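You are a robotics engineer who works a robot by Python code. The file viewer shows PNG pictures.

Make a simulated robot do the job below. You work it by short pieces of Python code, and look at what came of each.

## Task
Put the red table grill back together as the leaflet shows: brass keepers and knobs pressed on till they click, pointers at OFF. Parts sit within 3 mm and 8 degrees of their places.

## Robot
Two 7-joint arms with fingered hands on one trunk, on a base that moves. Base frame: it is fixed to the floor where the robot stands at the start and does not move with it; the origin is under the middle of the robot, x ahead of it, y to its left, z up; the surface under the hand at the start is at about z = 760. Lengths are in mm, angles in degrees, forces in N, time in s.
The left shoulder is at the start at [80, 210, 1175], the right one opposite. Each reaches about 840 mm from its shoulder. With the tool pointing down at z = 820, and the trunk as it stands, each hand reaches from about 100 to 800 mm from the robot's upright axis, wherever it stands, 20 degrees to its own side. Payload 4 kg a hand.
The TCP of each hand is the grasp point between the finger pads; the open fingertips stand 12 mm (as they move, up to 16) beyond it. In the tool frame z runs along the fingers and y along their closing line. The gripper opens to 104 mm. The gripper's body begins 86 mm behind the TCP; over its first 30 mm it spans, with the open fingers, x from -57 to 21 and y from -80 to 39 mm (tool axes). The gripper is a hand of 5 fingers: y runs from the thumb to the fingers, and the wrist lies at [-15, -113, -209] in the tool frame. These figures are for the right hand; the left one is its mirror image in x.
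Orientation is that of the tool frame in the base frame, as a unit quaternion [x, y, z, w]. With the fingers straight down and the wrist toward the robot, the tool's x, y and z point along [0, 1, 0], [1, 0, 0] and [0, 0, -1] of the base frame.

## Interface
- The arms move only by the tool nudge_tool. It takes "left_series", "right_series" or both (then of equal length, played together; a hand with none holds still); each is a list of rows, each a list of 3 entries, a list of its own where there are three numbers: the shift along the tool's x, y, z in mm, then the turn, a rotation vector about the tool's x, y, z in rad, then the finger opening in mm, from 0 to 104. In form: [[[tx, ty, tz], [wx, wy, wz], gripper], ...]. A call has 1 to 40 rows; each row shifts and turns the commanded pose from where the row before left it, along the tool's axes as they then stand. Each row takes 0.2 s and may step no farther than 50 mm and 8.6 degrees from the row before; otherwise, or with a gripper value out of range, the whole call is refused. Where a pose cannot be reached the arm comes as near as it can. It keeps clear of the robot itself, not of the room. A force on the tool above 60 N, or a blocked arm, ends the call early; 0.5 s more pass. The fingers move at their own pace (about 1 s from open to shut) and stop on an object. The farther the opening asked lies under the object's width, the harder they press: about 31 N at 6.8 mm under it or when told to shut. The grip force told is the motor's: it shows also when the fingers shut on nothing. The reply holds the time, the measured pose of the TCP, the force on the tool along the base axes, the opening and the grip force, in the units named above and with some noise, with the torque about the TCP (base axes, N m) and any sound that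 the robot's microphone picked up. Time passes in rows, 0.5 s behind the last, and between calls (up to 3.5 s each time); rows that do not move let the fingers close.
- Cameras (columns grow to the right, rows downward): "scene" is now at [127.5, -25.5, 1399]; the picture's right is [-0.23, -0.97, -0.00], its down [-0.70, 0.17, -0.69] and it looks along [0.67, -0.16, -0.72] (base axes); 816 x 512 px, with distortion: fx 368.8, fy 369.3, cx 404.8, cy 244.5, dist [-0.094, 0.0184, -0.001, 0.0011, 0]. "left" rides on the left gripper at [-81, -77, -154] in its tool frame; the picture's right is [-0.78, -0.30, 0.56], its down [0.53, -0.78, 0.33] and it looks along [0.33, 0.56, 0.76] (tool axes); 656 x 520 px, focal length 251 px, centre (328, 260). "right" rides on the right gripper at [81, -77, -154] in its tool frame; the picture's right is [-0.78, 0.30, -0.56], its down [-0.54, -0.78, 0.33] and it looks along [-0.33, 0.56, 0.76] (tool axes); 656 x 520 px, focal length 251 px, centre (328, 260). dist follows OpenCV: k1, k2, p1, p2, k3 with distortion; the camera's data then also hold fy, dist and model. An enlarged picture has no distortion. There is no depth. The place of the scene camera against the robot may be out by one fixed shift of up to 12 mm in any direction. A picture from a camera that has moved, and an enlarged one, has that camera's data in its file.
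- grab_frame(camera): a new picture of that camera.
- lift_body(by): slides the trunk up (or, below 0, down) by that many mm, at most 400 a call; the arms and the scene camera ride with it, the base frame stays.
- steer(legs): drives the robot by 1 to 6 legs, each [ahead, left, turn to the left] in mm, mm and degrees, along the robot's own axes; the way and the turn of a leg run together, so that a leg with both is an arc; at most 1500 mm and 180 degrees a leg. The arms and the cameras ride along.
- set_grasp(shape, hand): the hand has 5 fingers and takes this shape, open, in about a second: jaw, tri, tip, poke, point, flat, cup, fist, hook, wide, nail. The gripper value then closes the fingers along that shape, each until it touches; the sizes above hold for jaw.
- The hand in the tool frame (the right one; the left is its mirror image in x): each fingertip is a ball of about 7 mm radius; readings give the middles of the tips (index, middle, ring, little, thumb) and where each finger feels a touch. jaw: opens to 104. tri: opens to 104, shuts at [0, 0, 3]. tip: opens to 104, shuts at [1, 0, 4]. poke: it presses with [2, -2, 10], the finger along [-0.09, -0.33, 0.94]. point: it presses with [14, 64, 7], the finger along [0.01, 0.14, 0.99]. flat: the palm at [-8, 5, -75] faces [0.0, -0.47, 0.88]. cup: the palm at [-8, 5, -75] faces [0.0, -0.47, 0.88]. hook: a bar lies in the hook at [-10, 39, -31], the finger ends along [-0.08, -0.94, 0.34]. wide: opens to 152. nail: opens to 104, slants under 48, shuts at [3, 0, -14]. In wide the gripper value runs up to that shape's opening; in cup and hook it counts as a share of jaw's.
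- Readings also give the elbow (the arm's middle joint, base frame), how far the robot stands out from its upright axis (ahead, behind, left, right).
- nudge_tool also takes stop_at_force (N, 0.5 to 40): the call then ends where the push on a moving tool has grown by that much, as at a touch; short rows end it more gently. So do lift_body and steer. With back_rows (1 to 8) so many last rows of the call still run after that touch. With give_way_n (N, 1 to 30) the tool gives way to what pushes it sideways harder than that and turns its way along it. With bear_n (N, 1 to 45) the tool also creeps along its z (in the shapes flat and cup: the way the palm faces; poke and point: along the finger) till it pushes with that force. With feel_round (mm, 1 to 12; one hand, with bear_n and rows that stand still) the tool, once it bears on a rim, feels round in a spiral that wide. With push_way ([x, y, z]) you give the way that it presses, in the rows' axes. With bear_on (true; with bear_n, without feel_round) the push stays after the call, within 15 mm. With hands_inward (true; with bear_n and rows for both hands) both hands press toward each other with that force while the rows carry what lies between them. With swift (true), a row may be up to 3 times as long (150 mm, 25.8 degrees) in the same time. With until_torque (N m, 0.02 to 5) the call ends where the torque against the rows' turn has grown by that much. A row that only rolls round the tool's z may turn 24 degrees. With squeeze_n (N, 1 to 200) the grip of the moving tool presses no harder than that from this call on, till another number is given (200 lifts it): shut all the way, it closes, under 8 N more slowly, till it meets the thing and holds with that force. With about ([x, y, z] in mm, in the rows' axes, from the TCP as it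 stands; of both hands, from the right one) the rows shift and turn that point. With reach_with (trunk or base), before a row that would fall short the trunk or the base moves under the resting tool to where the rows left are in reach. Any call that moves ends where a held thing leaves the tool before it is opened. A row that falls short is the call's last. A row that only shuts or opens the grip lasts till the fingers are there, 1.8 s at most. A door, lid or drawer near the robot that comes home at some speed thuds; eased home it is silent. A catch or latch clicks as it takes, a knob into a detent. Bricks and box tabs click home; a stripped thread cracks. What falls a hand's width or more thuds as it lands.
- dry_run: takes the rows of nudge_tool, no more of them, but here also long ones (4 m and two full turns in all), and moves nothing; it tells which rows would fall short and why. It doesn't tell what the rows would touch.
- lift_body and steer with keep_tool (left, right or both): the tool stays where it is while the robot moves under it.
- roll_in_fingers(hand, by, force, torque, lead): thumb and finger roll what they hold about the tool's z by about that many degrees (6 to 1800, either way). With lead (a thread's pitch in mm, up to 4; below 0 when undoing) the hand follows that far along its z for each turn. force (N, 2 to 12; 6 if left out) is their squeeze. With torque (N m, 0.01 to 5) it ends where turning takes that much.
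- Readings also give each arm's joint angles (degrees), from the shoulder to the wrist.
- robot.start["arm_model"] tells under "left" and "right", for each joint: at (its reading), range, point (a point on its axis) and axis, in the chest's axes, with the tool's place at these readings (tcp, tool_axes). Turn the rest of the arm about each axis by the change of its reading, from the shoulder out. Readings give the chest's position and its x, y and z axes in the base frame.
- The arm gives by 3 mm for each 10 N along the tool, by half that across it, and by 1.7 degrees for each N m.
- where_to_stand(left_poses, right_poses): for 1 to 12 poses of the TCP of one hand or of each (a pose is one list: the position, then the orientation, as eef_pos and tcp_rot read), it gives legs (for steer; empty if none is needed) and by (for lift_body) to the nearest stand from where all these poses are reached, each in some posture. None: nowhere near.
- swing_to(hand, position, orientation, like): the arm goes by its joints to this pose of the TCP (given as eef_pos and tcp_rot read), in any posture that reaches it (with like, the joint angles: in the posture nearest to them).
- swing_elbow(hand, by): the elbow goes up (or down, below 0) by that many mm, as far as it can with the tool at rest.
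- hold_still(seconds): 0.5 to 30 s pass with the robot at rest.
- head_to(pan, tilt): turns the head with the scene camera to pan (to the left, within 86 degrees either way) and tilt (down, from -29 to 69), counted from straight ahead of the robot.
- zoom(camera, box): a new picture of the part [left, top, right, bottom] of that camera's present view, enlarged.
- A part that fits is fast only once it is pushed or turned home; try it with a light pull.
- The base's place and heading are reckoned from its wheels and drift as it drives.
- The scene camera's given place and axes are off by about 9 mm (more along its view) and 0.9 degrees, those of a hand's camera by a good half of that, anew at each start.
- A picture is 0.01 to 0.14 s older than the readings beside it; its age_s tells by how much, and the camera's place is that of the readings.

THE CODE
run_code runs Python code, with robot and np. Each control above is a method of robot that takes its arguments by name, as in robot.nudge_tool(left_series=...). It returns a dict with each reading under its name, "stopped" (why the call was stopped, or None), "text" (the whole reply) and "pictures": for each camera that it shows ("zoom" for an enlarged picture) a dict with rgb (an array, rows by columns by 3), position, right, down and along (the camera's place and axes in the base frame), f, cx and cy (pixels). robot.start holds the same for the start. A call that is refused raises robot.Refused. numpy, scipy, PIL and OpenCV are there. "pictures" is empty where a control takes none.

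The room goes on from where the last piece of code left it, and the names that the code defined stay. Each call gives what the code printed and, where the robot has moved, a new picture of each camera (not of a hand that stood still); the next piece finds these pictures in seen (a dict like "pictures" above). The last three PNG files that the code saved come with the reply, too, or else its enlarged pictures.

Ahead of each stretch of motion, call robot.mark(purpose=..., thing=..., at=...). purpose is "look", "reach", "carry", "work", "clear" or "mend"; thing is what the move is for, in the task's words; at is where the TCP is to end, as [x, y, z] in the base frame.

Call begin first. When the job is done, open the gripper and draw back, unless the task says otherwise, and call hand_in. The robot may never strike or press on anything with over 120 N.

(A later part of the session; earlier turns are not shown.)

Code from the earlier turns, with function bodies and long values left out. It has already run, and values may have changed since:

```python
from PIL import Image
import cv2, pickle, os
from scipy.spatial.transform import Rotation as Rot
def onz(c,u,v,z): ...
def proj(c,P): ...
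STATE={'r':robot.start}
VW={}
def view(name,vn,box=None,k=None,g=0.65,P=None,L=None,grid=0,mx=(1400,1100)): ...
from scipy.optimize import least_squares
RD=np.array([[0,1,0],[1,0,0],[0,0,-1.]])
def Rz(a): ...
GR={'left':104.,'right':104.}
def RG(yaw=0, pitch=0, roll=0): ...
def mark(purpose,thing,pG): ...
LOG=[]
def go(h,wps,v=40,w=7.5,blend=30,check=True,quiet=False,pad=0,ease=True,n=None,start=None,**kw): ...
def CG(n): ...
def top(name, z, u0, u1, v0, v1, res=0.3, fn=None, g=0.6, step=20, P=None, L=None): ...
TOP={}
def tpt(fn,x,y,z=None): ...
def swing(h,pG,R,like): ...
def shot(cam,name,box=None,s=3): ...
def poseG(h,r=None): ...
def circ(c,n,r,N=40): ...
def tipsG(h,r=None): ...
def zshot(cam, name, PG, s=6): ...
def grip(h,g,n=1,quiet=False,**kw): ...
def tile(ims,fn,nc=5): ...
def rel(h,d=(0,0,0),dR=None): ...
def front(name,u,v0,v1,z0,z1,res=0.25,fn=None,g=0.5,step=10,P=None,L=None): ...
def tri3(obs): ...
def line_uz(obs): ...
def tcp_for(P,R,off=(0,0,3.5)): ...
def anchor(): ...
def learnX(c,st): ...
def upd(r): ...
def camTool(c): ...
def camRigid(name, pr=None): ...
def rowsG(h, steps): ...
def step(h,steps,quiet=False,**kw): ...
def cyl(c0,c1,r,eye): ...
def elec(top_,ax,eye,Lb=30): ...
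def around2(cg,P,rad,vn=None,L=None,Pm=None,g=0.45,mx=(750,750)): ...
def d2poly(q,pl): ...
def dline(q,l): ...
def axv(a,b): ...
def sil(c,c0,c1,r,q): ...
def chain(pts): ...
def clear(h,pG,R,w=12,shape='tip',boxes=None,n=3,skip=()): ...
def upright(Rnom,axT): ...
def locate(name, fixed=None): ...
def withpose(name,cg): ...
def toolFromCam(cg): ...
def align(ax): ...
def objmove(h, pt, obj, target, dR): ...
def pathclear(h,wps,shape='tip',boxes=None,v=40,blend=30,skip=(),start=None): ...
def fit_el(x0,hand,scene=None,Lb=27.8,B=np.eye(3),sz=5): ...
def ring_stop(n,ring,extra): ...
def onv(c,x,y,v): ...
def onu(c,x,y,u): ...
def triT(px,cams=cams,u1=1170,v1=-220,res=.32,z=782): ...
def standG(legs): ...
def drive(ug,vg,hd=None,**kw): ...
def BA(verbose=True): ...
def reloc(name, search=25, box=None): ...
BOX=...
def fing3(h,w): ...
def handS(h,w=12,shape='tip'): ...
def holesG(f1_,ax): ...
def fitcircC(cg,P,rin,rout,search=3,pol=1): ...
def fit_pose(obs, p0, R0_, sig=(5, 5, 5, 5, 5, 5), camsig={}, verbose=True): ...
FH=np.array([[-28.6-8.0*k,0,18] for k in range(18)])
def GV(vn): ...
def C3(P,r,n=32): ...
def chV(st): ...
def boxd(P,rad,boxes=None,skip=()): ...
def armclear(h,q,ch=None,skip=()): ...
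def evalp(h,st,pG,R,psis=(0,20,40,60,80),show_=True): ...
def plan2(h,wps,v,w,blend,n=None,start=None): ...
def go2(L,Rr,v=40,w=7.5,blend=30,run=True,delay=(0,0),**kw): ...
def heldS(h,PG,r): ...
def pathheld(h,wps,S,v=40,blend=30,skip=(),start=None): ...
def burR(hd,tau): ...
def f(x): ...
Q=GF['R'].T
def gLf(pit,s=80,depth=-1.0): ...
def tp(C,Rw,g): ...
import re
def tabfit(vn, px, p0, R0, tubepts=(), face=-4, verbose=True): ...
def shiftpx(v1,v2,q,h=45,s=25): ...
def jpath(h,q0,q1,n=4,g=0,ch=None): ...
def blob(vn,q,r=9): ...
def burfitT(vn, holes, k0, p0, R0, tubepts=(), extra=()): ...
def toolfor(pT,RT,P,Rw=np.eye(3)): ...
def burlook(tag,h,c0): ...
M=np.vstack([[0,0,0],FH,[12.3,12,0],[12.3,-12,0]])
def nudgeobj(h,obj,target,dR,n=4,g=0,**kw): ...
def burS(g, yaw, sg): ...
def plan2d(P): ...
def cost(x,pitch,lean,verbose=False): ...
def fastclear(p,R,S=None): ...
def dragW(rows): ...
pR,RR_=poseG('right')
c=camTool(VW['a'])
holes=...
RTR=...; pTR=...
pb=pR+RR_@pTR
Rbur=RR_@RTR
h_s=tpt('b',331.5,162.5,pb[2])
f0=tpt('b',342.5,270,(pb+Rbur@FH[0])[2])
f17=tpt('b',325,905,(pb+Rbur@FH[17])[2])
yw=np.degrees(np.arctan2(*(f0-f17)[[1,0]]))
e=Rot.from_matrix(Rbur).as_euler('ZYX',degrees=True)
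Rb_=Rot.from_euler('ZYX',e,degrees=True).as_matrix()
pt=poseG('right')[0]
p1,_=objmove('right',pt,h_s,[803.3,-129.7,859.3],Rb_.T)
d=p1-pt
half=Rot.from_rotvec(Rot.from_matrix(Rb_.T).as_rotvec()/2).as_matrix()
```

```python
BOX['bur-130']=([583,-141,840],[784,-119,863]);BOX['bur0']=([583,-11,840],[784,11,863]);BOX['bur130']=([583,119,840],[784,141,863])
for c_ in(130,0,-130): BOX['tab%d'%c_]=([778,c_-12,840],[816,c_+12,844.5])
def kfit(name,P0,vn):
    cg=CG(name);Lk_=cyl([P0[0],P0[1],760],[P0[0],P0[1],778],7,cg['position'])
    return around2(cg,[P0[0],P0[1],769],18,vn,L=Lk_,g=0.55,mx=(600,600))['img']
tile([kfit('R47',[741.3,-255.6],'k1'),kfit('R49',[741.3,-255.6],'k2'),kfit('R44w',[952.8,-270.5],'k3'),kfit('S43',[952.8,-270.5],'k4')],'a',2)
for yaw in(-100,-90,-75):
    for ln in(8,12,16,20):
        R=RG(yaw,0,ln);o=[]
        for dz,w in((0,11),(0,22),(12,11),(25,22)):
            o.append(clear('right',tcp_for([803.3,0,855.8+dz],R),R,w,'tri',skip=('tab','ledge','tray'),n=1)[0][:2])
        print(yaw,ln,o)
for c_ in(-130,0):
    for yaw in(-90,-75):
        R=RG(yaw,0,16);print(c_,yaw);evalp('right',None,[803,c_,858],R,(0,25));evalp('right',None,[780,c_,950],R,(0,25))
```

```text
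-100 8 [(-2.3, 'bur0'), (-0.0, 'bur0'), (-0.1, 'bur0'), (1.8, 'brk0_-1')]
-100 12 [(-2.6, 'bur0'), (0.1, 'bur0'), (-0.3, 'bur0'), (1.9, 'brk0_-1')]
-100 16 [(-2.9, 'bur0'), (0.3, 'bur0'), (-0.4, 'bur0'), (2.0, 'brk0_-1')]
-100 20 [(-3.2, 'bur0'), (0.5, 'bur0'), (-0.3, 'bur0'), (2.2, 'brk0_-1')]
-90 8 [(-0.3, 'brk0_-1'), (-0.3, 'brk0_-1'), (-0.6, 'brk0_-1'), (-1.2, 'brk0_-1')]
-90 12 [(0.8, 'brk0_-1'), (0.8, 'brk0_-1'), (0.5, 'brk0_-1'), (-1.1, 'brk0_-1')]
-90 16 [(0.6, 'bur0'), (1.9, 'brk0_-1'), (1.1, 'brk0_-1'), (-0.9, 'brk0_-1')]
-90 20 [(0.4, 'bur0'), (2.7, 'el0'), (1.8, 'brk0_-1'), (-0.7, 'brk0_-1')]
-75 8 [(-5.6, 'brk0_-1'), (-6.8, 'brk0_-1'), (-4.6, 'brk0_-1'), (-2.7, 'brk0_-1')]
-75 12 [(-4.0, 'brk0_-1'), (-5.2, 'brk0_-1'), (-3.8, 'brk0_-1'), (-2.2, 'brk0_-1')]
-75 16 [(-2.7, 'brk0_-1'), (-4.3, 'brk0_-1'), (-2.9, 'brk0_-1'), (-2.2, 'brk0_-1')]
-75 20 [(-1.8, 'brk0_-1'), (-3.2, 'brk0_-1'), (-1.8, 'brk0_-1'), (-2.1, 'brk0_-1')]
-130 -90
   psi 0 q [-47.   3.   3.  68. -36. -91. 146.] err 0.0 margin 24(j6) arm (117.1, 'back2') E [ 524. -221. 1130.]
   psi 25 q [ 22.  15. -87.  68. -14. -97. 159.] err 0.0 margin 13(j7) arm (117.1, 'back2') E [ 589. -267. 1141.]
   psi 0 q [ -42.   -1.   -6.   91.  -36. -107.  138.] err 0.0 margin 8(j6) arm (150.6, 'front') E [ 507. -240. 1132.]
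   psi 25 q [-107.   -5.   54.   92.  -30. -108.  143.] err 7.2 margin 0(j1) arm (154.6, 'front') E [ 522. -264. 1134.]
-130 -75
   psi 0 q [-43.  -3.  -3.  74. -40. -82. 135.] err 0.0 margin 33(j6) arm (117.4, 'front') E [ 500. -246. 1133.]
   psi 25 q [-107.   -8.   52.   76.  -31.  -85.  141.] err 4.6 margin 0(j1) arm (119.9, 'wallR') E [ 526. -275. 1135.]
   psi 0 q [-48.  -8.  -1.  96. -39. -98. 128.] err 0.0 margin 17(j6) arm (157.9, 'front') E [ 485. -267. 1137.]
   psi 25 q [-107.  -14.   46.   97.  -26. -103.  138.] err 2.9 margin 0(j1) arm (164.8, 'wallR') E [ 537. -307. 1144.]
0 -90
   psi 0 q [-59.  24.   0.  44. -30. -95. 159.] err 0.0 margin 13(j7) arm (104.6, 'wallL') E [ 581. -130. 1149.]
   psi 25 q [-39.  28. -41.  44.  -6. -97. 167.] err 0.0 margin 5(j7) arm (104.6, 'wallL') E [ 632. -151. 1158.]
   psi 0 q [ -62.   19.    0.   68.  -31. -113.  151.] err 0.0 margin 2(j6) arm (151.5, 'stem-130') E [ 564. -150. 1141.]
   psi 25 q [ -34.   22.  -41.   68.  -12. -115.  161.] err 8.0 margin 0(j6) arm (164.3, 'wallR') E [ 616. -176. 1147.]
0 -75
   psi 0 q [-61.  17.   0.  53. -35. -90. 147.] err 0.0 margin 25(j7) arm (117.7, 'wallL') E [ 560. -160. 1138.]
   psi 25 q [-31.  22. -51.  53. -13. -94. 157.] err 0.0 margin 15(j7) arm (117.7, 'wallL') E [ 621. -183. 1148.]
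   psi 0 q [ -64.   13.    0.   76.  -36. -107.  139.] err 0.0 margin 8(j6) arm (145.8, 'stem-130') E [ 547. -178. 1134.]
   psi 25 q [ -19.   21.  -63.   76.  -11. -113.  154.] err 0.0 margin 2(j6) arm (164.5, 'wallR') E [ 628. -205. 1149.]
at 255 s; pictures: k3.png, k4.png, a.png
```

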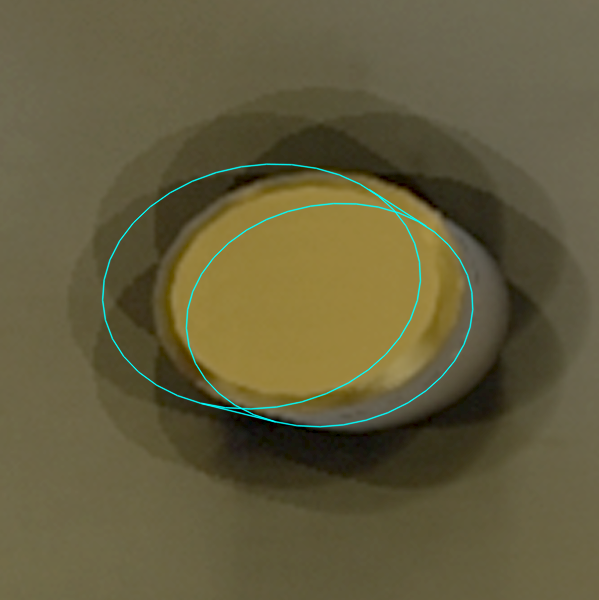

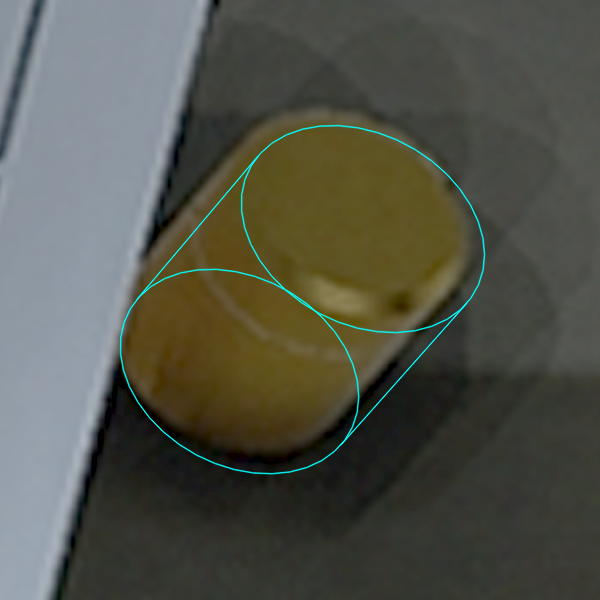

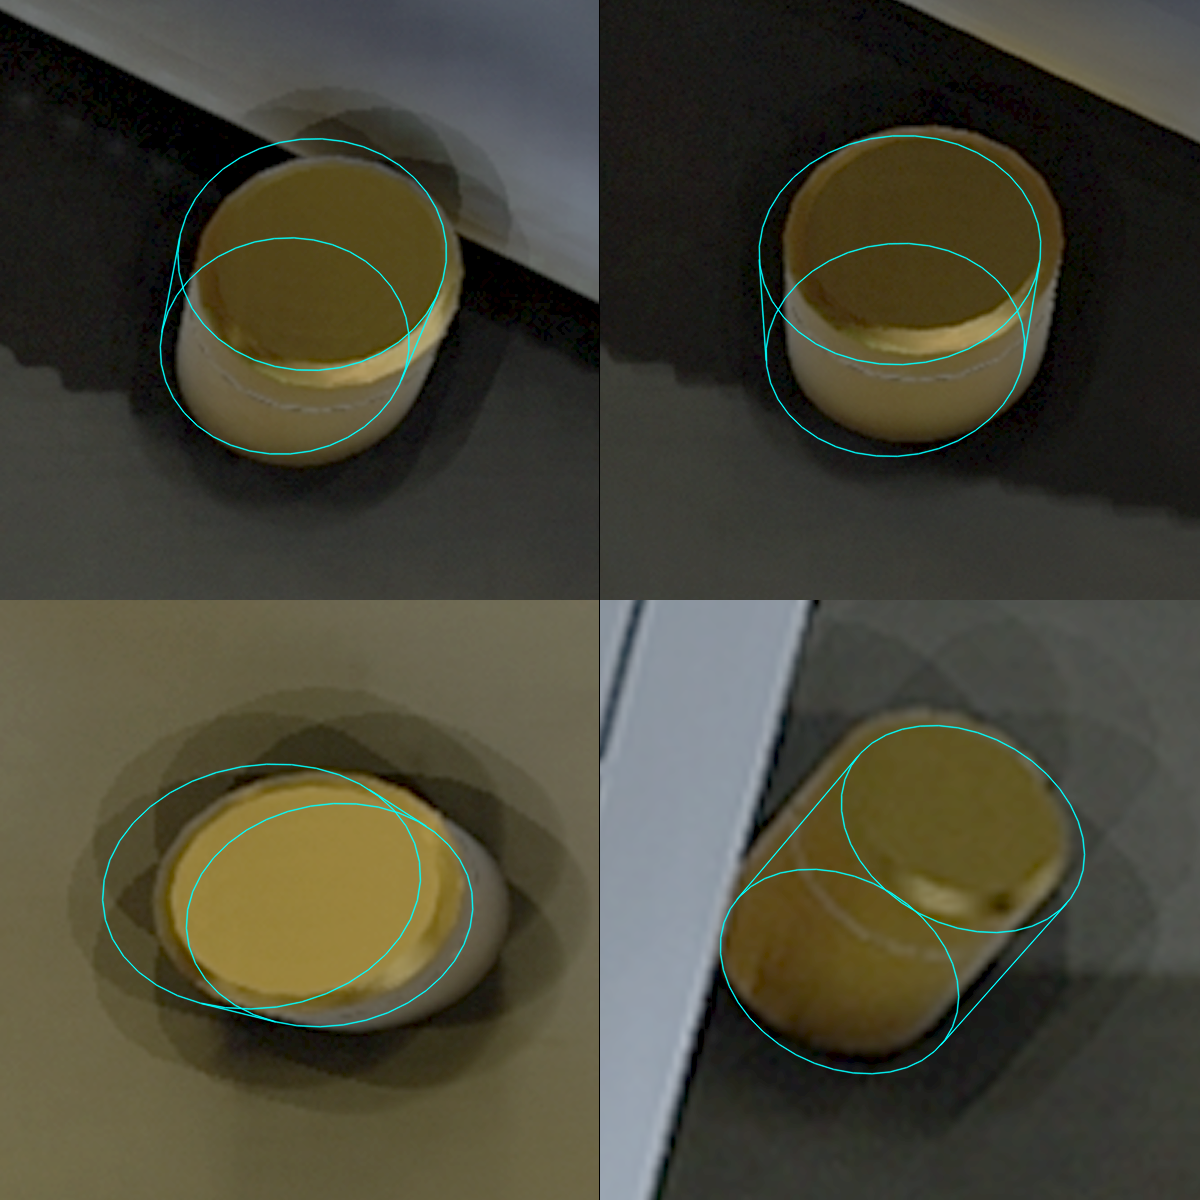

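```python
for yaw,lns in[(-90,(15,25,35)),(-70,(20,30,40)),(-55,(30,40)),(90,(-30,-40,-50)),(70,(-30,-40,-50))]:
    for ln in lns:
        for c_ in(0,-130):
            R=RG(yaw,0,ln);o=[]
            for dz,w in((0,12),(0,22),(12,12),(25,22)):
                o.append(clear('right',tcp_for([803.3,c_,855+dz],R),R,w,'tip',skip=('tab','ledge','tray'),n=1)[0][:2])
            print(yaw,ln,c_,o)
import glob
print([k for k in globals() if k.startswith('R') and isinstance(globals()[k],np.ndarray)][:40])
for t in LOG:
    m=re.search(r'left_touch: (.*)',t)
    if m and 'left_shape: tip' in t: print(re.search(r'clock: (.*)',t).group(1),re.search(r'left_grip_width: (.*)',t).group(1),re.search(r'left_gripper_force: (.*)',t).group(1),m.group(1),np.round(Rot.from_matrix(Q@Rot.from_quat(eval(re.search(r'left_tcp_rot: (.*)',t).group(1))).as_matrix()@RD.T).as_euler('ZYX',degrees=True)))
```

```text
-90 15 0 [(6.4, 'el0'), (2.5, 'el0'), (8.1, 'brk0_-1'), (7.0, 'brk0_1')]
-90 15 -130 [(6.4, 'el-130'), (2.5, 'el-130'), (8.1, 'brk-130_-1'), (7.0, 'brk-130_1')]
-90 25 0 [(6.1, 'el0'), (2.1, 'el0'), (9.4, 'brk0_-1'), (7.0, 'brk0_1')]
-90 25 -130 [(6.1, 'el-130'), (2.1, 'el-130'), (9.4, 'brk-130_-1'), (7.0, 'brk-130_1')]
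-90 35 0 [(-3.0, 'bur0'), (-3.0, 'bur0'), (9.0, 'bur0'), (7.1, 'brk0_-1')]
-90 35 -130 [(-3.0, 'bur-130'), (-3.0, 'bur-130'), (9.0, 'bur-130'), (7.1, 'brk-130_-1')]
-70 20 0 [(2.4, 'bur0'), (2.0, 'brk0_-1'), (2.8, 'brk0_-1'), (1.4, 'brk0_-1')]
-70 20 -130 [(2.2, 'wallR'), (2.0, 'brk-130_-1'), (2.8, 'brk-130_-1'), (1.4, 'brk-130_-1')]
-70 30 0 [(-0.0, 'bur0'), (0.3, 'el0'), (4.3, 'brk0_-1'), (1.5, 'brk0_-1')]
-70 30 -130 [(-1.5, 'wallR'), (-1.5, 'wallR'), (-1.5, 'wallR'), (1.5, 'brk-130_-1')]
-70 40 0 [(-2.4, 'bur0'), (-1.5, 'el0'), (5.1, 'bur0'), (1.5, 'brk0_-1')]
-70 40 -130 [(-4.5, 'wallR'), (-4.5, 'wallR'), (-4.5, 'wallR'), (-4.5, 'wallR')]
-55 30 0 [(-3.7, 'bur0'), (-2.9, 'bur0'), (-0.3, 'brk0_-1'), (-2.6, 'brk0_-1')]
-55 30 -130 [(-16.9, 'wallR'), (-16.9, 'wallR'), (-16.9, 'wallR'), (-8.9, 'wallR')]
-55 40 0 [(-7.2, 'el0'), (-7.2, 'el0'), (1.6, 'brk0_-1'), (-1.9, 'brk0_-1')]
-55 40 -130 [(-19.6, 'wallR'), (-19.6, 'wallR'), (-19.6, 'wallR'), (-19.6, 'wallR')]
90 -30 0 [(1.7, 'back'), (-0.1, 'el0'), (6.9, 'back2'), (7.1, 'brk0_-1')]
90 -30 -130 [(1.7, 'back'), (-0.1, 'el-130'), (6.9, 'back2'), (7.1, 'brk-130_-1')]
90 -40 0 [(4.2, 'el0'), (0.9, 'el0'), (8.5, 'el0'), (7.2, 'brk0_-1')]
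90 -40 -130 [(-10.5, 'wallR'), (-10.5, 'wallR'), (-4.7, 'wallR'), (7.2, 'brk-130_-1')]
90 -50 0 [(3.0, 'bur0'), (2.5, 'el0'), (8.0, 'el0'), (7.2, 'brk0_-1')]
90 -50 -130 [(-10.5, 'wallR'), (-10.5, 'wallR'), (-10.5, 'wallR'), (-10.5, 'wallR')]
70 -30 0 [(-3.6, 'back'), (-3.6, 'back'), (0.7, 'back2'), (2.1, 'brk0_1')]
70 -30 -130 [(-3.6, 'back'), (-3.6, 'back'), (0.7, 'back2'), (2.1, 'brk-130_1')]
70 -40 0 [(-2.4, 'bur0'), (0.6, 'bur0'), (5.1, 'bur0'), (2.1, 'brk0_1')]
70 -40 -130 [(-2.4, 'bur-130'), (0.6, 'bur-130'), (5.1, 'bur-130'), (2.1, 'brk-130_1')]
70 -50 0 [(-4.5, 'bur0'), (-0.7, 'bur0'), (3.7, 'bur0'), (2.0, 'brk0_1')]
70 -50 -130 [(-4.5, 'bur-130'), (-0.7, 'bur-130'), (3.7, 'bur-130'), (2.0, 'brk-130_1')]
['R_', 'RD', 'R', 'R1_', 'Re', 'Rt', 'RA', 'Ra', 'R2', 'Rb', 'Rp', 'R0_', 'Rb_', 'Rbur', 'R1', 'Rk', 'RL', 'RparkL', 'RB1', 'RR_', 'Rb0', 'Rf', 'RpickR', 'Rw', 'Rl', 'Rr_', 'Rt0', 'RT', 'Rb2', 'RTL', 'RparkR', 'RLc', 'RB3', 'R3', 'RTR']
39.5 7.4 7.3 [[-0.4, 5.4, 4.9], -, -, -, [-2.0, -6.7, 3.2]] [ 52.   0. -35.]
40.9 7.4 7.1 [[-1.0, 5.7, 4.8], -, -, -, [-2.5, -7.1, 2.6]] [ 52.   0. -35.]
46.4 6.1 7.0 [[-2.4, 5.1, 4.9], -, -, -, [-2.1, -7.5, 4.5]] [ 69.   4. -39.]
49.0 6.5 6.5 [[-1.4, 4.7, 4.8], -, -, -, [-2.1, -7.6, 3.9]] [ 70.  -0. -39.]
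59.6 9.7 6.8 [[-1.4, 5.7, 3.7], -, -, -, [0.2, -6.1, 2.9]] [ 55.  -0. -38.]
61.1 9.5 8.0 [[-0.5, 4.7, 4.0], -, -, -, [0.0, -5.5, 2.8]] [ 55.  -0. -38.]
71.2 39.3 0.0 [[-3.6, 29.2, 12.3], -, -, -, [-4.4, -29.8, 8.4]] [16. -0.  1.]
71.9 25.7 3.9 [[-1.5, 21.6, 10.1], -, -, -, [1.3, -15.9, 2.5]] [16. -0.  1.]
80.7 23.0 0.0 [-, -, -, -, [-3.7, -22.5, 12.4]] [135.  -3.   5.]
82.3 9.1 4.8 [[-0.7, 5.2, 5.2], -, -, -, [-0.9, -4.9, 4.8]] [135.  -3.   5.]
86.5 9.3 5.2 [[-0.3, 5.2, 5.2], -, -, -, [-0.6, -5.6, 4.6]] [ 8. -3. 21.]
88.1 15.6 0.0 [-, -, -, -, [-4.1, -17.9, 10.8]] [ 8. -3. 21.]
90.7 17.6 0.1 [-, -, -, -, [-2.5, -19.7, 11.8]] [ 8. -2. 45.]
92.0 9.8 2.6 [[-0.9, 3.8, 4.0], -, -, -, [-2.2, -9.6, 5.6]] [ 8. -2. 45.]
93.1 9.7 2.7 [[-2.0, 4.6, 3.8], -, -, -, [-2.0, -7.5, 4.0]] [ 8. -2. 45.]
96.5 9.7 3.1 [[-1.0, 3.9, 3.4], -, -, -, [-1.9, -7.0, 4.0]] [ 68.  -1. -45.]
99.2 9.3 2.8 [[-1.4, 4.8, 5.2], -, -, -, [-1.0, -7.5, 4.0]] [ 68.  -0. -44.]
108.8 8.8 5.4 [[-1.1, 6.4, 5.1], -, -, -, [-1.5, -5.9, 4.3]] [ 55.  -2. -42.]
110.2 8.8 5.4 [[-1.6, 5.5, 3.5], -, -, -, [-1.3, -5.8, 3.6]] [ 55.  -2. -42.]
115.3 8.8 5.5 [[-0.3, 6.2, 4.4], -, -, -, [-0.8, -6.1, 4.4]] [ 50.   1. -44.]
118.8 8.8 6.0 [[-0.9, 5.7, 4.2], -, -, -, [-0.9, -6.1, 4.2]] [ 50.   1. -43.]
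at 255 s; pictures: none, as the robot has not moved
```

```python
K1=np.array([741.3,-255.6]);K2=np.array([952.8,-270.5]);K3=np.array([1119.9,447.9]);LEAN=20
for nm,K in(('keep1',K1),('keep2',K2)):
    for yaw in(-30,-15,0,15):
        R=RG(yaw,0,LEAN);p=tcp_for([*K,770.3],R);print(nm,yaw,clear('right',p,R,26,'tip',skip=(nm,'table'),n=2),clear('right',p+[0,0,40],R,26,'tip',skip=(nm,'table'),n=1))
R=RG(-15,0,LEAN);evalp('right',None,tcp_for([*K1,770.3],R),R,(0,25));evalp('right',None,tcp_for([*K2,770.3],R),R,(0,25))
for c_ in(-130,0):
    R=RG(-88,0,LEAN);print(c_);evalp('right',None,[803,c_,858],R,(0,25));evalp('right',None,[790,c_,900],R,(0,25))
```

```text
keep1 -30 [(5.1, 'grates', [3.0, 32.0, -28.0]), (5.2, 'wallR', [82.0, -79.0, -156.0])] [(21.3, 'grates', [0.0, 20.0, 4.0])]
keep1 -15 [(5.3, 'grates', [4.0, 34.0, -36.0]), (7.8, 'wallR', [82.0, -79.0, -156.0])] [(23.2, 'grates', [1.0, 24.0, -4.0])]
keep1 0 [(0.7, 'grates', [-11.0, 28.0, -32.0]), (20.8, 'wallR', [82.0, -79.0, -156.0])] [(26.9, 'grates', [1.0, 24.0, -4.0])]
keep1 15 [(-8.7, 'grates', [-45.0, 22.0, -44.0]), (39.4, 'wallR', [82.0, -79.0, -156.0])] [(29.6, 'grates', [-28.0, 26.0, -36.0])]
keep2 -30 [(8.0, 'grates', [-44.0, -3.0, -45.0]), (23.4, 'sock808_-1', [-15.0, -106.0, -200.0])] [(28.7, 'leaf07', [-0.0, -32.0, -25.0])]
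keep2 -15 [(4.2, 'grates', [-0.0, -36.0, -38.0]), (31.1, 'leafbase', [-0.0, -20.0, 3.0])] [(26.2, 'grates', [-0.0, -23.0, -4.0])]
keep2 0 [(3.4, 'grates', [-0.0, -34.0, -31.0]), (36.2, 'leafbase', [-0.0, -20.0, 3.0])] [(23.8, 'grates', [-0.0, -23.0, -4.0])]
keep2 15 [(7.5, 'grates', [-0.0, -34.0, -31.0]), (31.1, 'leafbase', [0.0, 20.0, 4.0])] [(23.7, 'grates', [-0.0, -23.0, -4.0])]
   psi 0 q [ 47. -18.  -0.  66.  61. -39. -72.] err 0.0 margin 48(j2) arm (56.0, 'front') E [ 450. -137. 1152.]
   psi 25 q [  6. -20.  18.  66.  74. -27. -62.] err 0.0 margin 46(j2) arm (64.1, 'wallR') E [ 405. -200. 1156.]
   psi 0 q [ 19.  17.   1.  34.  55. -23. -45.] err 0.1 margin 32(j4) arm (59.6, 'sock808_-1') E [ 589. -242. 1138.]
   psi 25 q [ 41.  19. -44.  34.  70. -16. -35.] err 0.1 margin 32(j4) arm (60.5, 'sock808_-1') E [ 582. -288. 1144.]
-130
   psi 0 q [-56.   1.   9.  70. -38. -88. 149.] err 0.0 margin 23(j7) arm (117.5, 'front') E [ 515. -231. 1131.]
   psi 25 q [ 29.  14. -96.  70. -17. -95. 162.] err 0.0 margin 10(j7) arm (122.8, 'wallR') E [ 583. -275. 1141.]
   psi 0 q [-45.  -2.  -4.  81. -38. -96. 146.] err 0.0 margin 19(j6) arm (136.0, 'front') E [ 505. -244. 1132.]
   psi 25 q [-107.   -6.   52.   82.  -31.  -98.  150.] err 5.6 margin 0(j1) arm (139.0, 'front') E [ 524. -268. 1134.]
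0
   psi 0 q [-61.  22.   0.  45. -33. -93. 161.] err 0.0 margin 11(j7) arm (101.6, 'wallL') E [ 573. -137. 1146.]
   psi 25 q [-39.  26. -43.  45.  -9. -97. 170.] err 0.0 margin 2(j7) arm (101.7, 'wallL') E [ 626. -158. 1154.]
   psi 0 q [ -63.   19.    0.   58.  -33. -102.  157.] err 0.0 margin 13(j6) arm (137.8, 'wallL') E [ 562. -152. 1140.]
   psi 25 q [ -32.   24.  -50.   58.   -8. -106.  169.] err 0.0 margin 3(j7) arm (137.8, 'wallL') E [ 628. -175. 1152.]
at 255 s; pictures: none, as the robot has not moved
```

```python
RK1=RG(-10,0,LEAN);pK1=tcp_for([*K1,770.3],RK1)
mark('clear','burner',[700,-150,960])
grip('right',34,quiet=True)
pR,RR_=rel('right')
W=[(pR+[0,0,55],RR_,34),([700,-150,965],RG(-70,0,5),40),([725,-275,960],RG(-25,0,15),60),(pK1+[-5,-25,120],RK1,80)]
print(pathclear('right',W,'tri',skip=('tray','bur','tab')))
mark('reach','brass keeper',pK1)
r=go('right',W,v=36,w=7,blend=25)
r=upd(robot.set_grasp(shape='tip',hand='right'));GR['right']=104
zshot('scene','S67',np.array([[560,200,845],[830,-200,870],[560,-200,845],[830,200,870]]),5)
top(CG('S67'),851,560,840,-200,200,res=0.32,fn='b',g=0.45)
W=[(pK1+[0,-6,70],RK1,45),(pK1+[0,0,30],RK1,28)]
print(pathclear('right',W,'tip',skip=('keep1',)))
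r=go('right',W,v=22,blend=15)
shot('right','R68',[210,210,390,390],6)
cg=withpose('R68',camRigid('R68'))
around2(cg,[*K1,775],40,'a',L=cyl([*K1,760],[*K1,778],7,cg['position']),g=0.5,mx=(1000,1000))
```

```text
((21.4, 'wallR', [-11.0, 29.0, -4.0]), [694.0, -139.0, 936.0])
right t 260.8 stop: None | tcp [ 737.53 -281.15  895.2 ] F [0.0, -0.3, -0.7] T [-0.03, 0.0, 0.02] w 83.4 gf 0.2 elbow [ 381.37 -427.46 1261.2 ] q [-56.9, -53.1, 29.4, 95.7, 14.9, -9.7, 48.9]
   extra {"right joints allow a turn about the tool's z of": [150.0, -290.0]}
((18.7, 'grates', [2.0, 28.0, -12.0]), [741.0, -257.0, 804.0])
right t 268.2 stop: None | tcp [ 740.48 -257.56  802.8 ] F [-1.0, 0.2, 0.4] T [0.03, -0.01, 0.0] w 28.8 gf 0.0 elbow [ 408.57 -384.42 1204.  ] q [-56.9, -38.3, 27.5, 73.9, 11.7, -0.4, 45.3]
   extra {"right joints allow a turn about the tool's z of": [200.0, -100.0]}
at 268 s; pictures: scene, right, b.png, a.png
```

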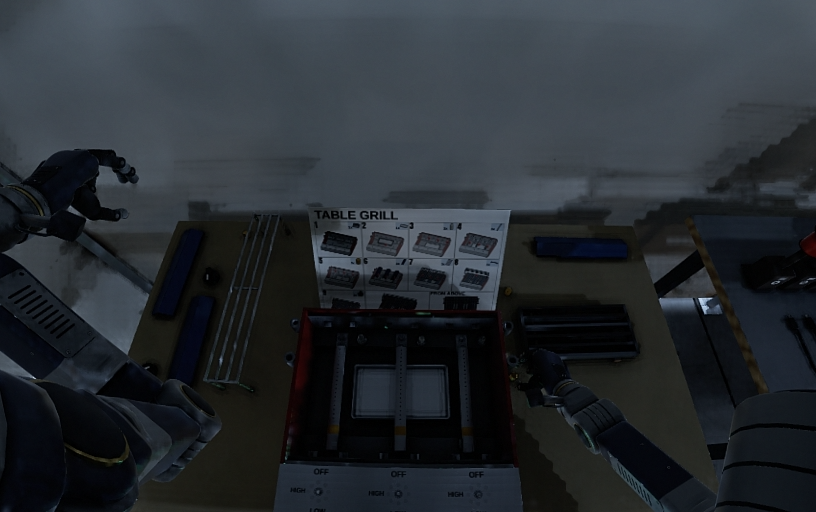

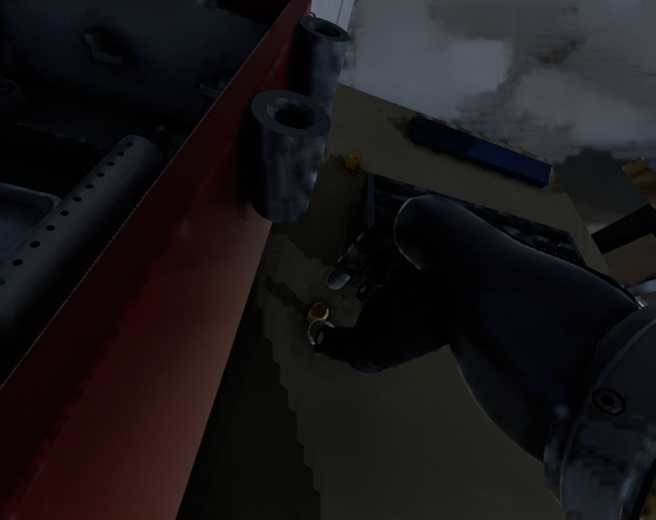

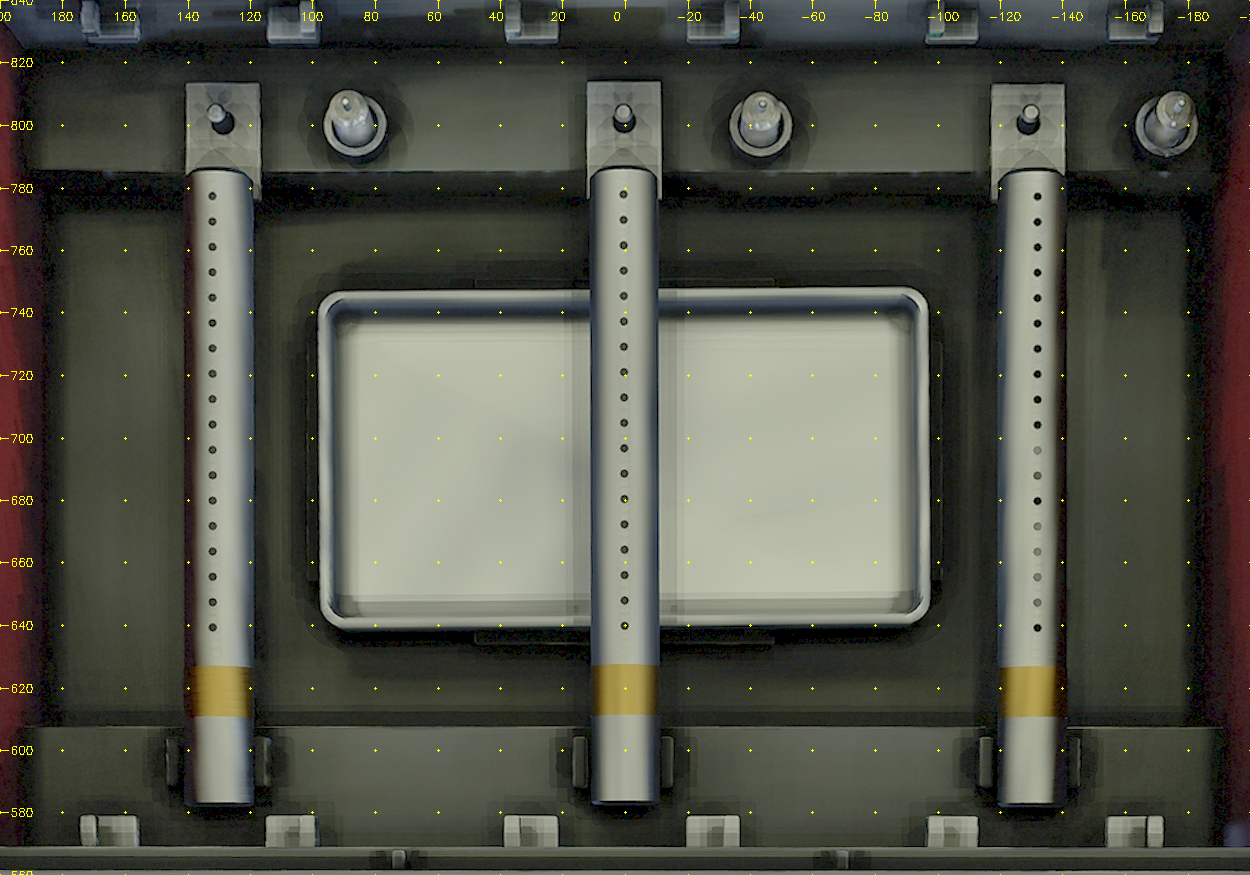

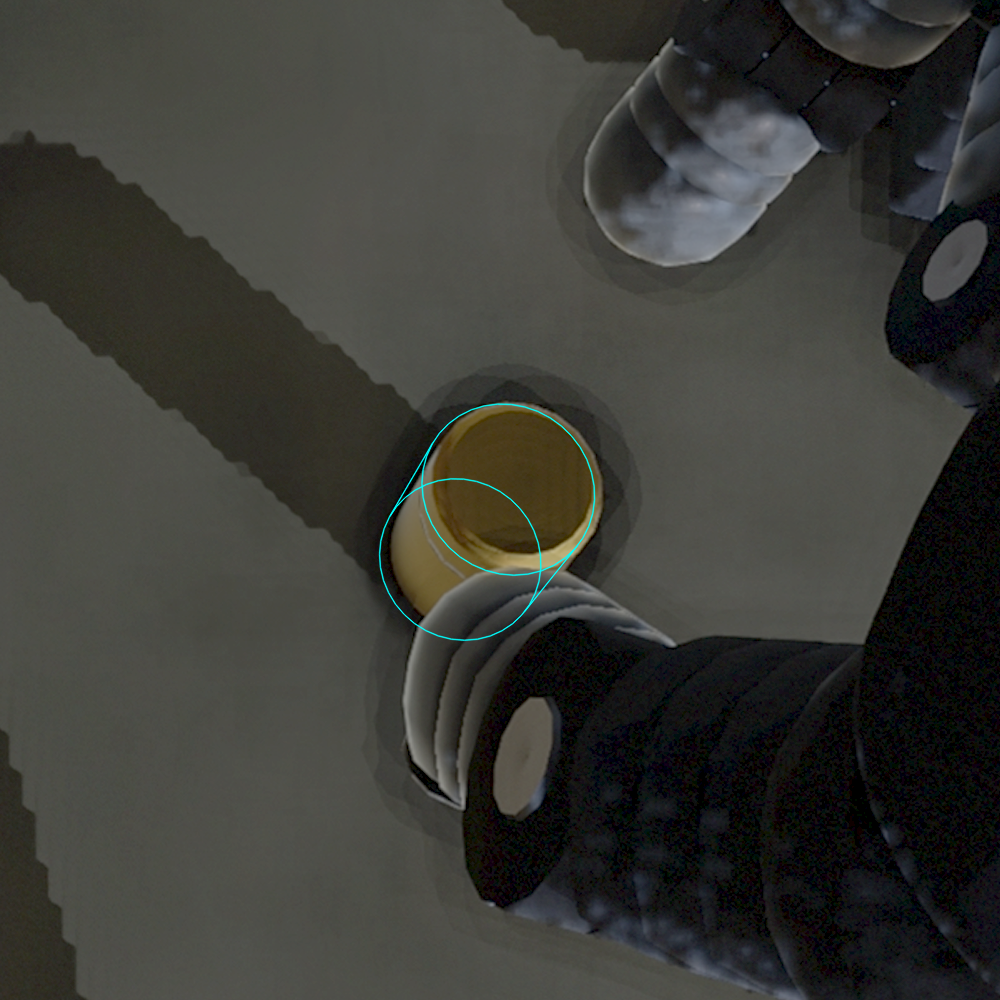

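```python
print(STATE['r']['right_fingertips'])
Kt=onz(VW['a'],518,482,778);print(Kt)
TIPX={'right':0.5,'left':-0.5}
def kgrasp(h,K,R,zb=770.0,deep=0.6):
    # TCP so that the balls' middle stands 'deep' mm beyond the keeper's axis, level
    Rg=Q@R;zt=Rg[:,2].copy();zt[2]=0;zt/=max(np.linalg.norm(zt),1e-6)
    return np.array([K[0],K[1],zb])+zt*deep-Rg@np.array([TIPX[h],0,3.4])
pK1=kgrasp('right',Kt,RK1);pR,RR_=poseG('right');d=pK1-pR;print(d)
r=step('right',[(d*[.5,.5,.2],None,27),(d*[.4,.4,.35],None,26),(d*[.1,.1,.3],None,25),(d*[0,0,.15],None,24)])
r=grip('right',0,squeeze_n=6);print(tipsG('right')[[0,4]])
shot('right','R69',[260,240,390,370],6)
cg=withpose('R69',camRigid('R69'))
around2(cg,[*Kt[:2],772],28,'a',L=cyl([*Kt[:2],760],[*Kt[:2],778],7,cg['position']),g=0.5,mx=(1000,1000))
```

```text
[[-0.2, 20.7, 4.2], [-8.6, -4.1, -48.8], [-24.0, -6.5, -55.6], [-36.8, -9.0, -62.6], [0.3, -22.1, 2.9]]
[ 741.92 -256.29  778.  ]
[  1.27   0.25 -29.78]
right t 269.4 stop: None | tcp [ 740.74 -257.8   773.3 ] F [-1.4, 1.1, 0.6] T [-0.05, -0.04, -0.03] w 23.1 gf 0.0 elbow [ 424.4  -375.07 1192.9 ] q [-59.4, -34.2, 28.9, 65.2, 11.6, 4.2, 44.9]
   extra {'right_touch': [None, [-7.2, 35.9, -30.6], None, None, None], "right joints allow a turn about the tool's z of": [200.0, -80.0]}
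right t 270.7 stop: None | tcp [ 741.74 -257.25  773.5 ] F [0.3, 0.3, 0.5] T [0.01, -0.03, 0.0] w 8.9 gf 5.9 elbow [ 424.4  -375.07 1192.9 ] q [-59.7, -34.2, 29.0, 65.2, 11.7, 4.1, 45.1]
   extra {'left_mean force': [-0.09, -0.12, -0.05], 'right_mean force': [-0.73, 0.51, 0.14], 'right_touch': [[0.3, 5.1, 4.4], None, None, None, [1.3, -8.4, 2.9]], "right joints allow a turn about the tool's z of": [200.0, -80.0]}
   tips [[0.5, 8.2, 3.7], [-8.7, -4.0, -51.7], [-24.7, -7.8, -60.0], [-36.2, -7.4, -66.0], [0.3, -14.4, 3.4]]
[[ 750.11 -256.92  770.19]
 [ 727.79 -253.37  770.42]]
at 271 s; pictures: scene, right, a.png
```

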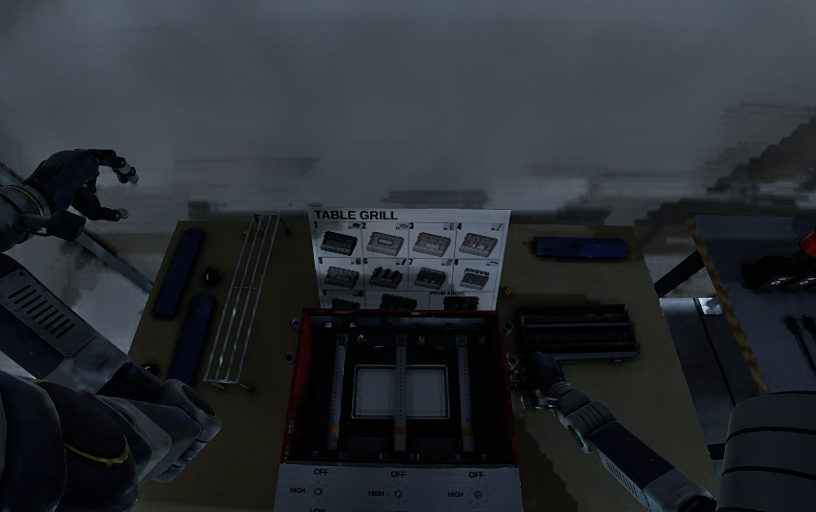

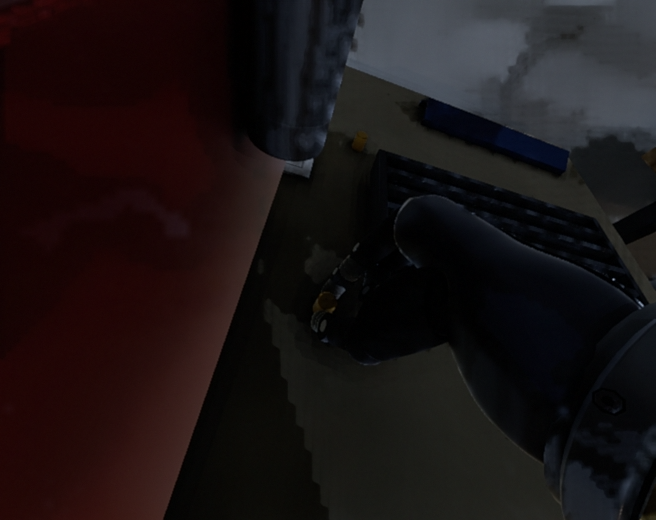

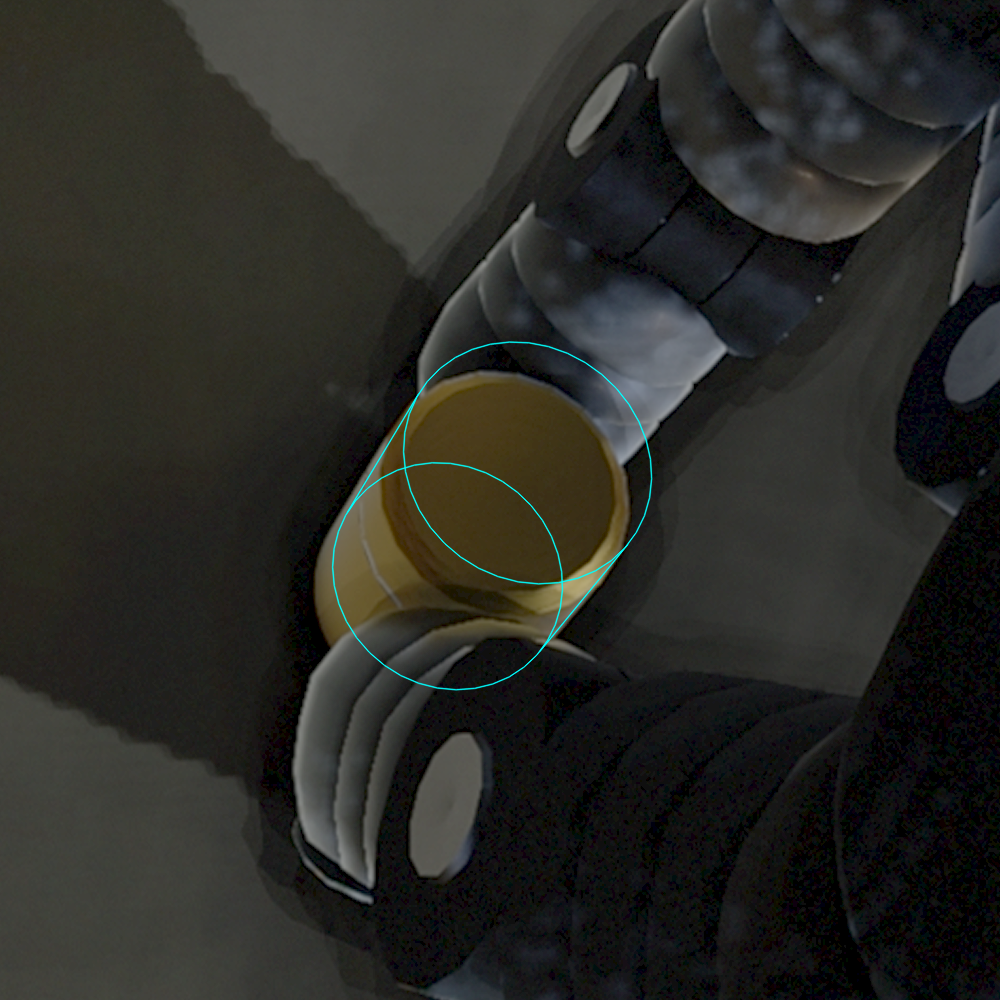

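```python
def camT(vn):
    c=camTool(VW[vn]);c.update({k:VW[vn][k] for k in('f','cx','cy')});return c
def dpoly(q,P):
    a=P[:-1];b=P[1:];d=b-a;t=np.clip(((q-a)*d).sum(1)/np.maximum((d*d).sum(1),1e-9),0,1);n=a+t[:,None]*d;i=np.linalg.norm(n-q,axis=1).argmin()
    return np.linalg.norm(n[i]-q)*np.sign(d[i,0]*(q-a[i])[1]-d[i,1]*(q-a[i])[0])
def kfitT(vn,b0,ax0,sets,side=(),ycon=None,verbose=True):
    # keeper in the tool frame: b = centre of its underside, ax = its axis; sets: {(height,radius): pixels}
    c=camT(vn);e1=np.cross(ax0,[0,1,0]);e1/=np.linalg.norm(e1);e2=np.cross(ax0,e1)
    def un(x):
        ax=ax0+e1*x[3]/57.3+e2*x[4]/57.3;ax/=np.linalg.norm(ax);return b0+x[:3],ax
    def f(x):
        b,ax=un(x);e=[]
        for (h_,r_),pts in sets.items():
            Pp=proj(c,circ(b+ax*h_,ax,r_,90));e+=[dpoly(np.array(q,float),Pp)/1.5 for q in pts]
        L=cyl(b,b+ax*17,7,c['position'])[2:]
        e+=[min([dline(np.array(q,float),proj(c,l)) for l in L],key=abs)/1.5 for q in side]
        m=b+ax*10;m0=b0+ax0*10;vd=m0-c['position'];vd/=np.linalg.norm(vd)
        e.append((m-m0)@vd/0.3)
        return e
    s=least_squares(f,np.zeros(5),loss='soft_l1');b,ax=un(s.x)
    if verbose: print('bottom',b.round(2),'axis',ax.round(3),'mid',(b+ax*10).round(2),'tilt change',s.x[3:].round(1),'rms',np.sqrt(np.mean(s.fun**2)).round(2))
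    return b,ax
pR,RR_=poseG('right');Kt2=onz(VW['a'],506,482,778);kb=RR_.T@(np.array([*Kt2[:2],760])-pR);kax=RR_.T@[0,0,1.];print(Kt2,kb,kax)
kb,kax=kfitT('a',kb,kax,{(18,6):[(399,470),(430,396),(500,377),(580,420),(616,505),(585,573),(520,588),(440,555)],(17,7):[(381,480),(629,500),(410,560)],(12,7):[(361,520),(372,565),(398,603)],(0,7):[(314,590),(320,625),(329,644)]},side=[(345,512),(395,432),(600,584)])
def kover(vn,b,ax,fn):
    c=camT(vn);o=VW[vn]['img'].copy()
    for l in [circ(b+ax*18,ax,6),circ(b+ax*12,ax,7)]+cyl(b,b+ax*17,7,c['position']): cv2.polylines(o,[(proj(c,l)*16).round().astype(np.int32)],False,(0,255,255),1,cv2.LINE_AA,4)
    Image.fromarray(o).save(fn+'.png')
box69=VW['a']['box']
mark('carry','brass keeper',[802,-130,858])
r=step('right',[((-1,1,6),None,0),((-2,0,14),None,0),((-2,-2,16),None,0)])
shot('right','R70',[260,240,390,370],6);view(CG('R70'),'b',box69,g=0.5,mx=(1000,1000));kover('b',kb,kax,'b')
```

```text
[ 740.37 -255.22  778.  ] [-2.99 -1.68 13.28] [ 0.34 -0.   -0.94]
bottom [-3.31 -1.86 13.12] axis [ 0.35  0.01 -0.94] mid [ 0.18 -1.74  3.75] tilt change [ 0.3 -0.7] rms 1.91
right t 271.8 stop: None | tcp [ 735.02 -258.8   808.4 ] F [-0.4, 0.7, -1.0] T [0.03, -0.02, -0.05] w 8.8 gf 6.0 elbow [ 402.3  -388.23 1210.3 ] q [-55.9, -39.6, 26.9, 75.9, 12.0, -0.9, 44.9]
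   extra {'right_touch': [[1.3, 5.1, 3.7], None, None, None, [1.0, -9.3, 2.3]], "right joints allow a turn about the tool's z of": [200.0, -110.0]}
at 272 s; pictures: scene, right, b.png
```

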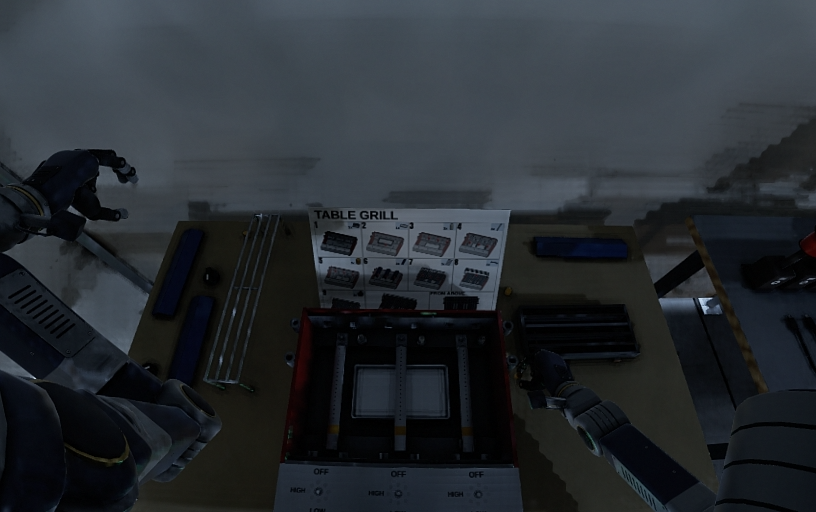

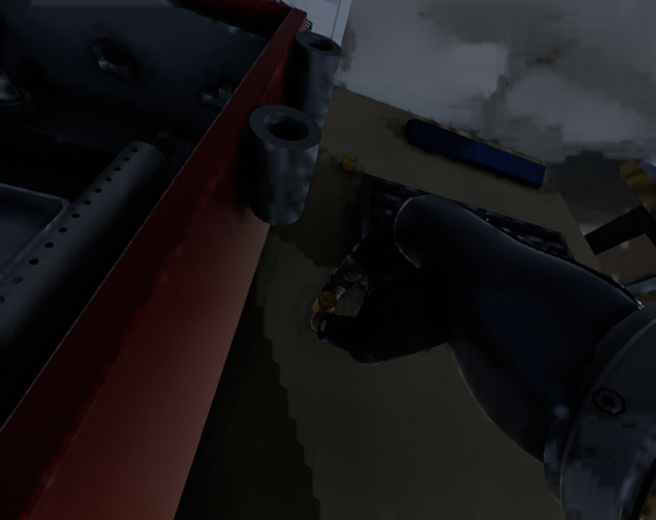

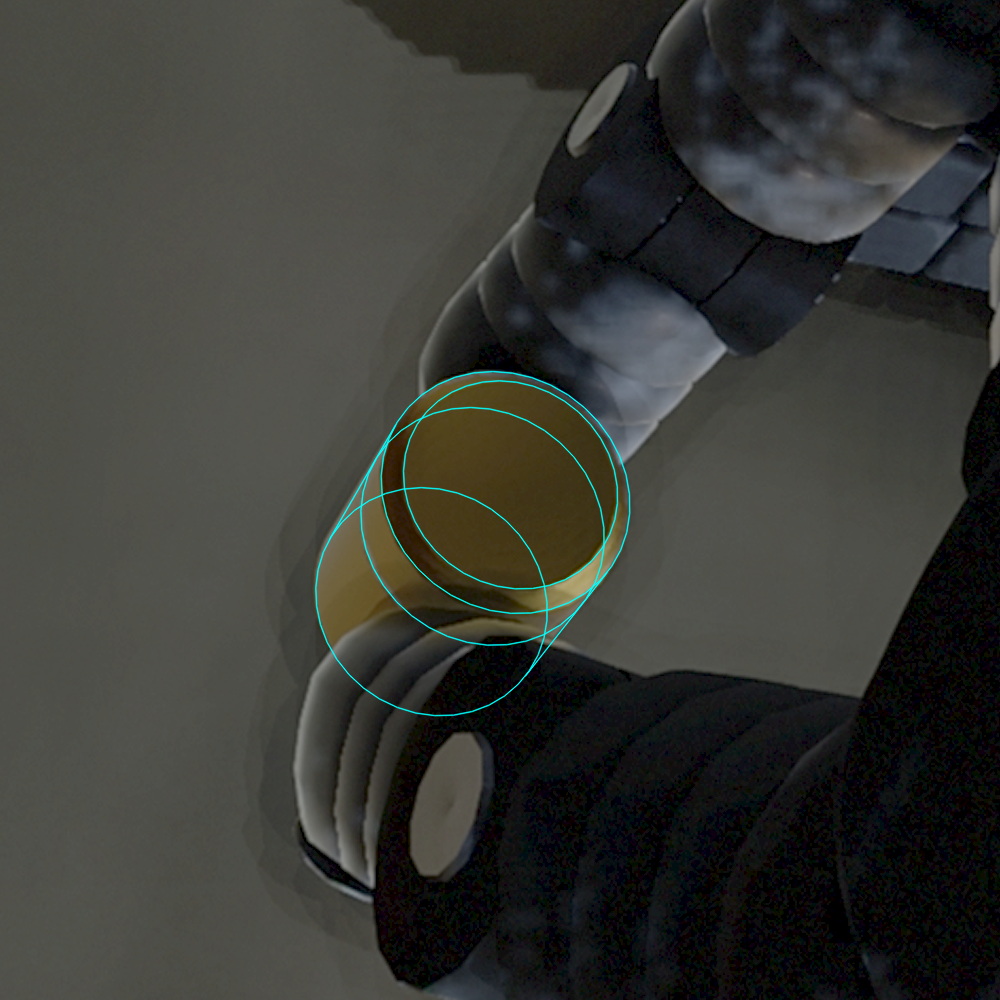

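```python
def kpose(yaw,lean,B,kb,kax):
    R=upright(RG(yaw,0,lean),kax);return np.array(B,float)-Q@R@kb,R
ph,Rh=kpose(-90,LEAN,[799,-130,868],kb,kax)
W=[([730,-275,900],RG(-14,0,LEAN),0),([740,-245,972],RG(-38,0,LEAN),0),([772,-140,965],RG(-82,0,LEAN),0),(ph+[-10,0,30],Rh,0),(ph,Rh,0)]
SK=np.array([[*(kb+kax*h_),8] for h_ in(5,13)])
print(pathclear('right',W,'tip',skip=('keep1',),blend=22),pathheld('right',W,SK,skip=('keep1',),blend=22))
r=go('right',W,v=30,w=6,blend=22)
shot('right','R71',[170,190,420,400],6)
cg=withpose('R71',camRigid('R71'));pR,RR_=poseG('right');print(pR+RR_@kb,RR_@kax)
BUR={}
cs=CG('S67')
for c_,px in((130,[(212.5,196.5),(212.5,627.5)]),(0,[(623.5,194.5),(624.5,625.5)]),(-130,[(1037.5,196.5),(1037.5,628)])):
    TOP['s67']=dict(TOP['b']) if 's67' not in TOP else TOP['s67']
    f0,f17=[tpt('s67',*q,862.5) for q in px];a=(f0-f17);print(c_,f0,f17,np.linalg.norm(a));a/=np.linalg.norm(a);BUR[c_]=(f0+a*28.6-[0,0,18],Rz(np.degrees(np.arctan2(a[1],a[0]))));print('  hole',BUR[c_][0])
hb,Rb=BUR[-130]
view(cg,'a',g=0.45,P=hb+M@Rb.T,L=[C3([803.3,-130,853.5],2.2),C3([800,-173.4,850.5],9.8)]+cyl(pR+RR_@kb,pR+RR_@(kb+17*kax),7,cg['position']))
```

```text
((12.8, 'brk-130_-1', [0.0, 11.0, 4.0]), [798.0, -132.0, 881.0]) ((10.0, 'bur-130'), [798.0, -132.0, 881.0])
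right t 276.4 stop: None | tcp [ 798.1  -130.52  882.8 ] F [-0.2, -0.5, -0.2] T [0.0, 0.02, 0.02] w 8.6 gf 5.9 elbow [ 446.21 -135.11 1152.  ] q [56.8, -21.8, -76.6, 74.5, -66.3, -77.0, 135.8]
   extra {'right_touch': [[0.7, 4.0, 3.8], None, None, None, [0.9, -9.2, 1.8]], "right joints allow a turn about the tool's z of": [100.0, -110.0]}
[ 799.57 -128.87  869.32] [0. 0. 1.]
130 [773.91 129.91 862.5 ] [638.03 129.91 862.5 ] 135.88711608597703
  hole [802.51 129.91 844.5 ]
0 [774.54   0.33 862.5 ] [638.66   0.01 862.5 ] 135.8874818434105
  hole [803.14   0.39 844.5 ]
-130 [ 773.91 -130.2   862.5 ] [ 637.87 -130.2   862.5 ] 136.04475775197
  hole [ 802.51 -130.2   844.5 ]
at 276 s; pictures: scene, right, a.png
```

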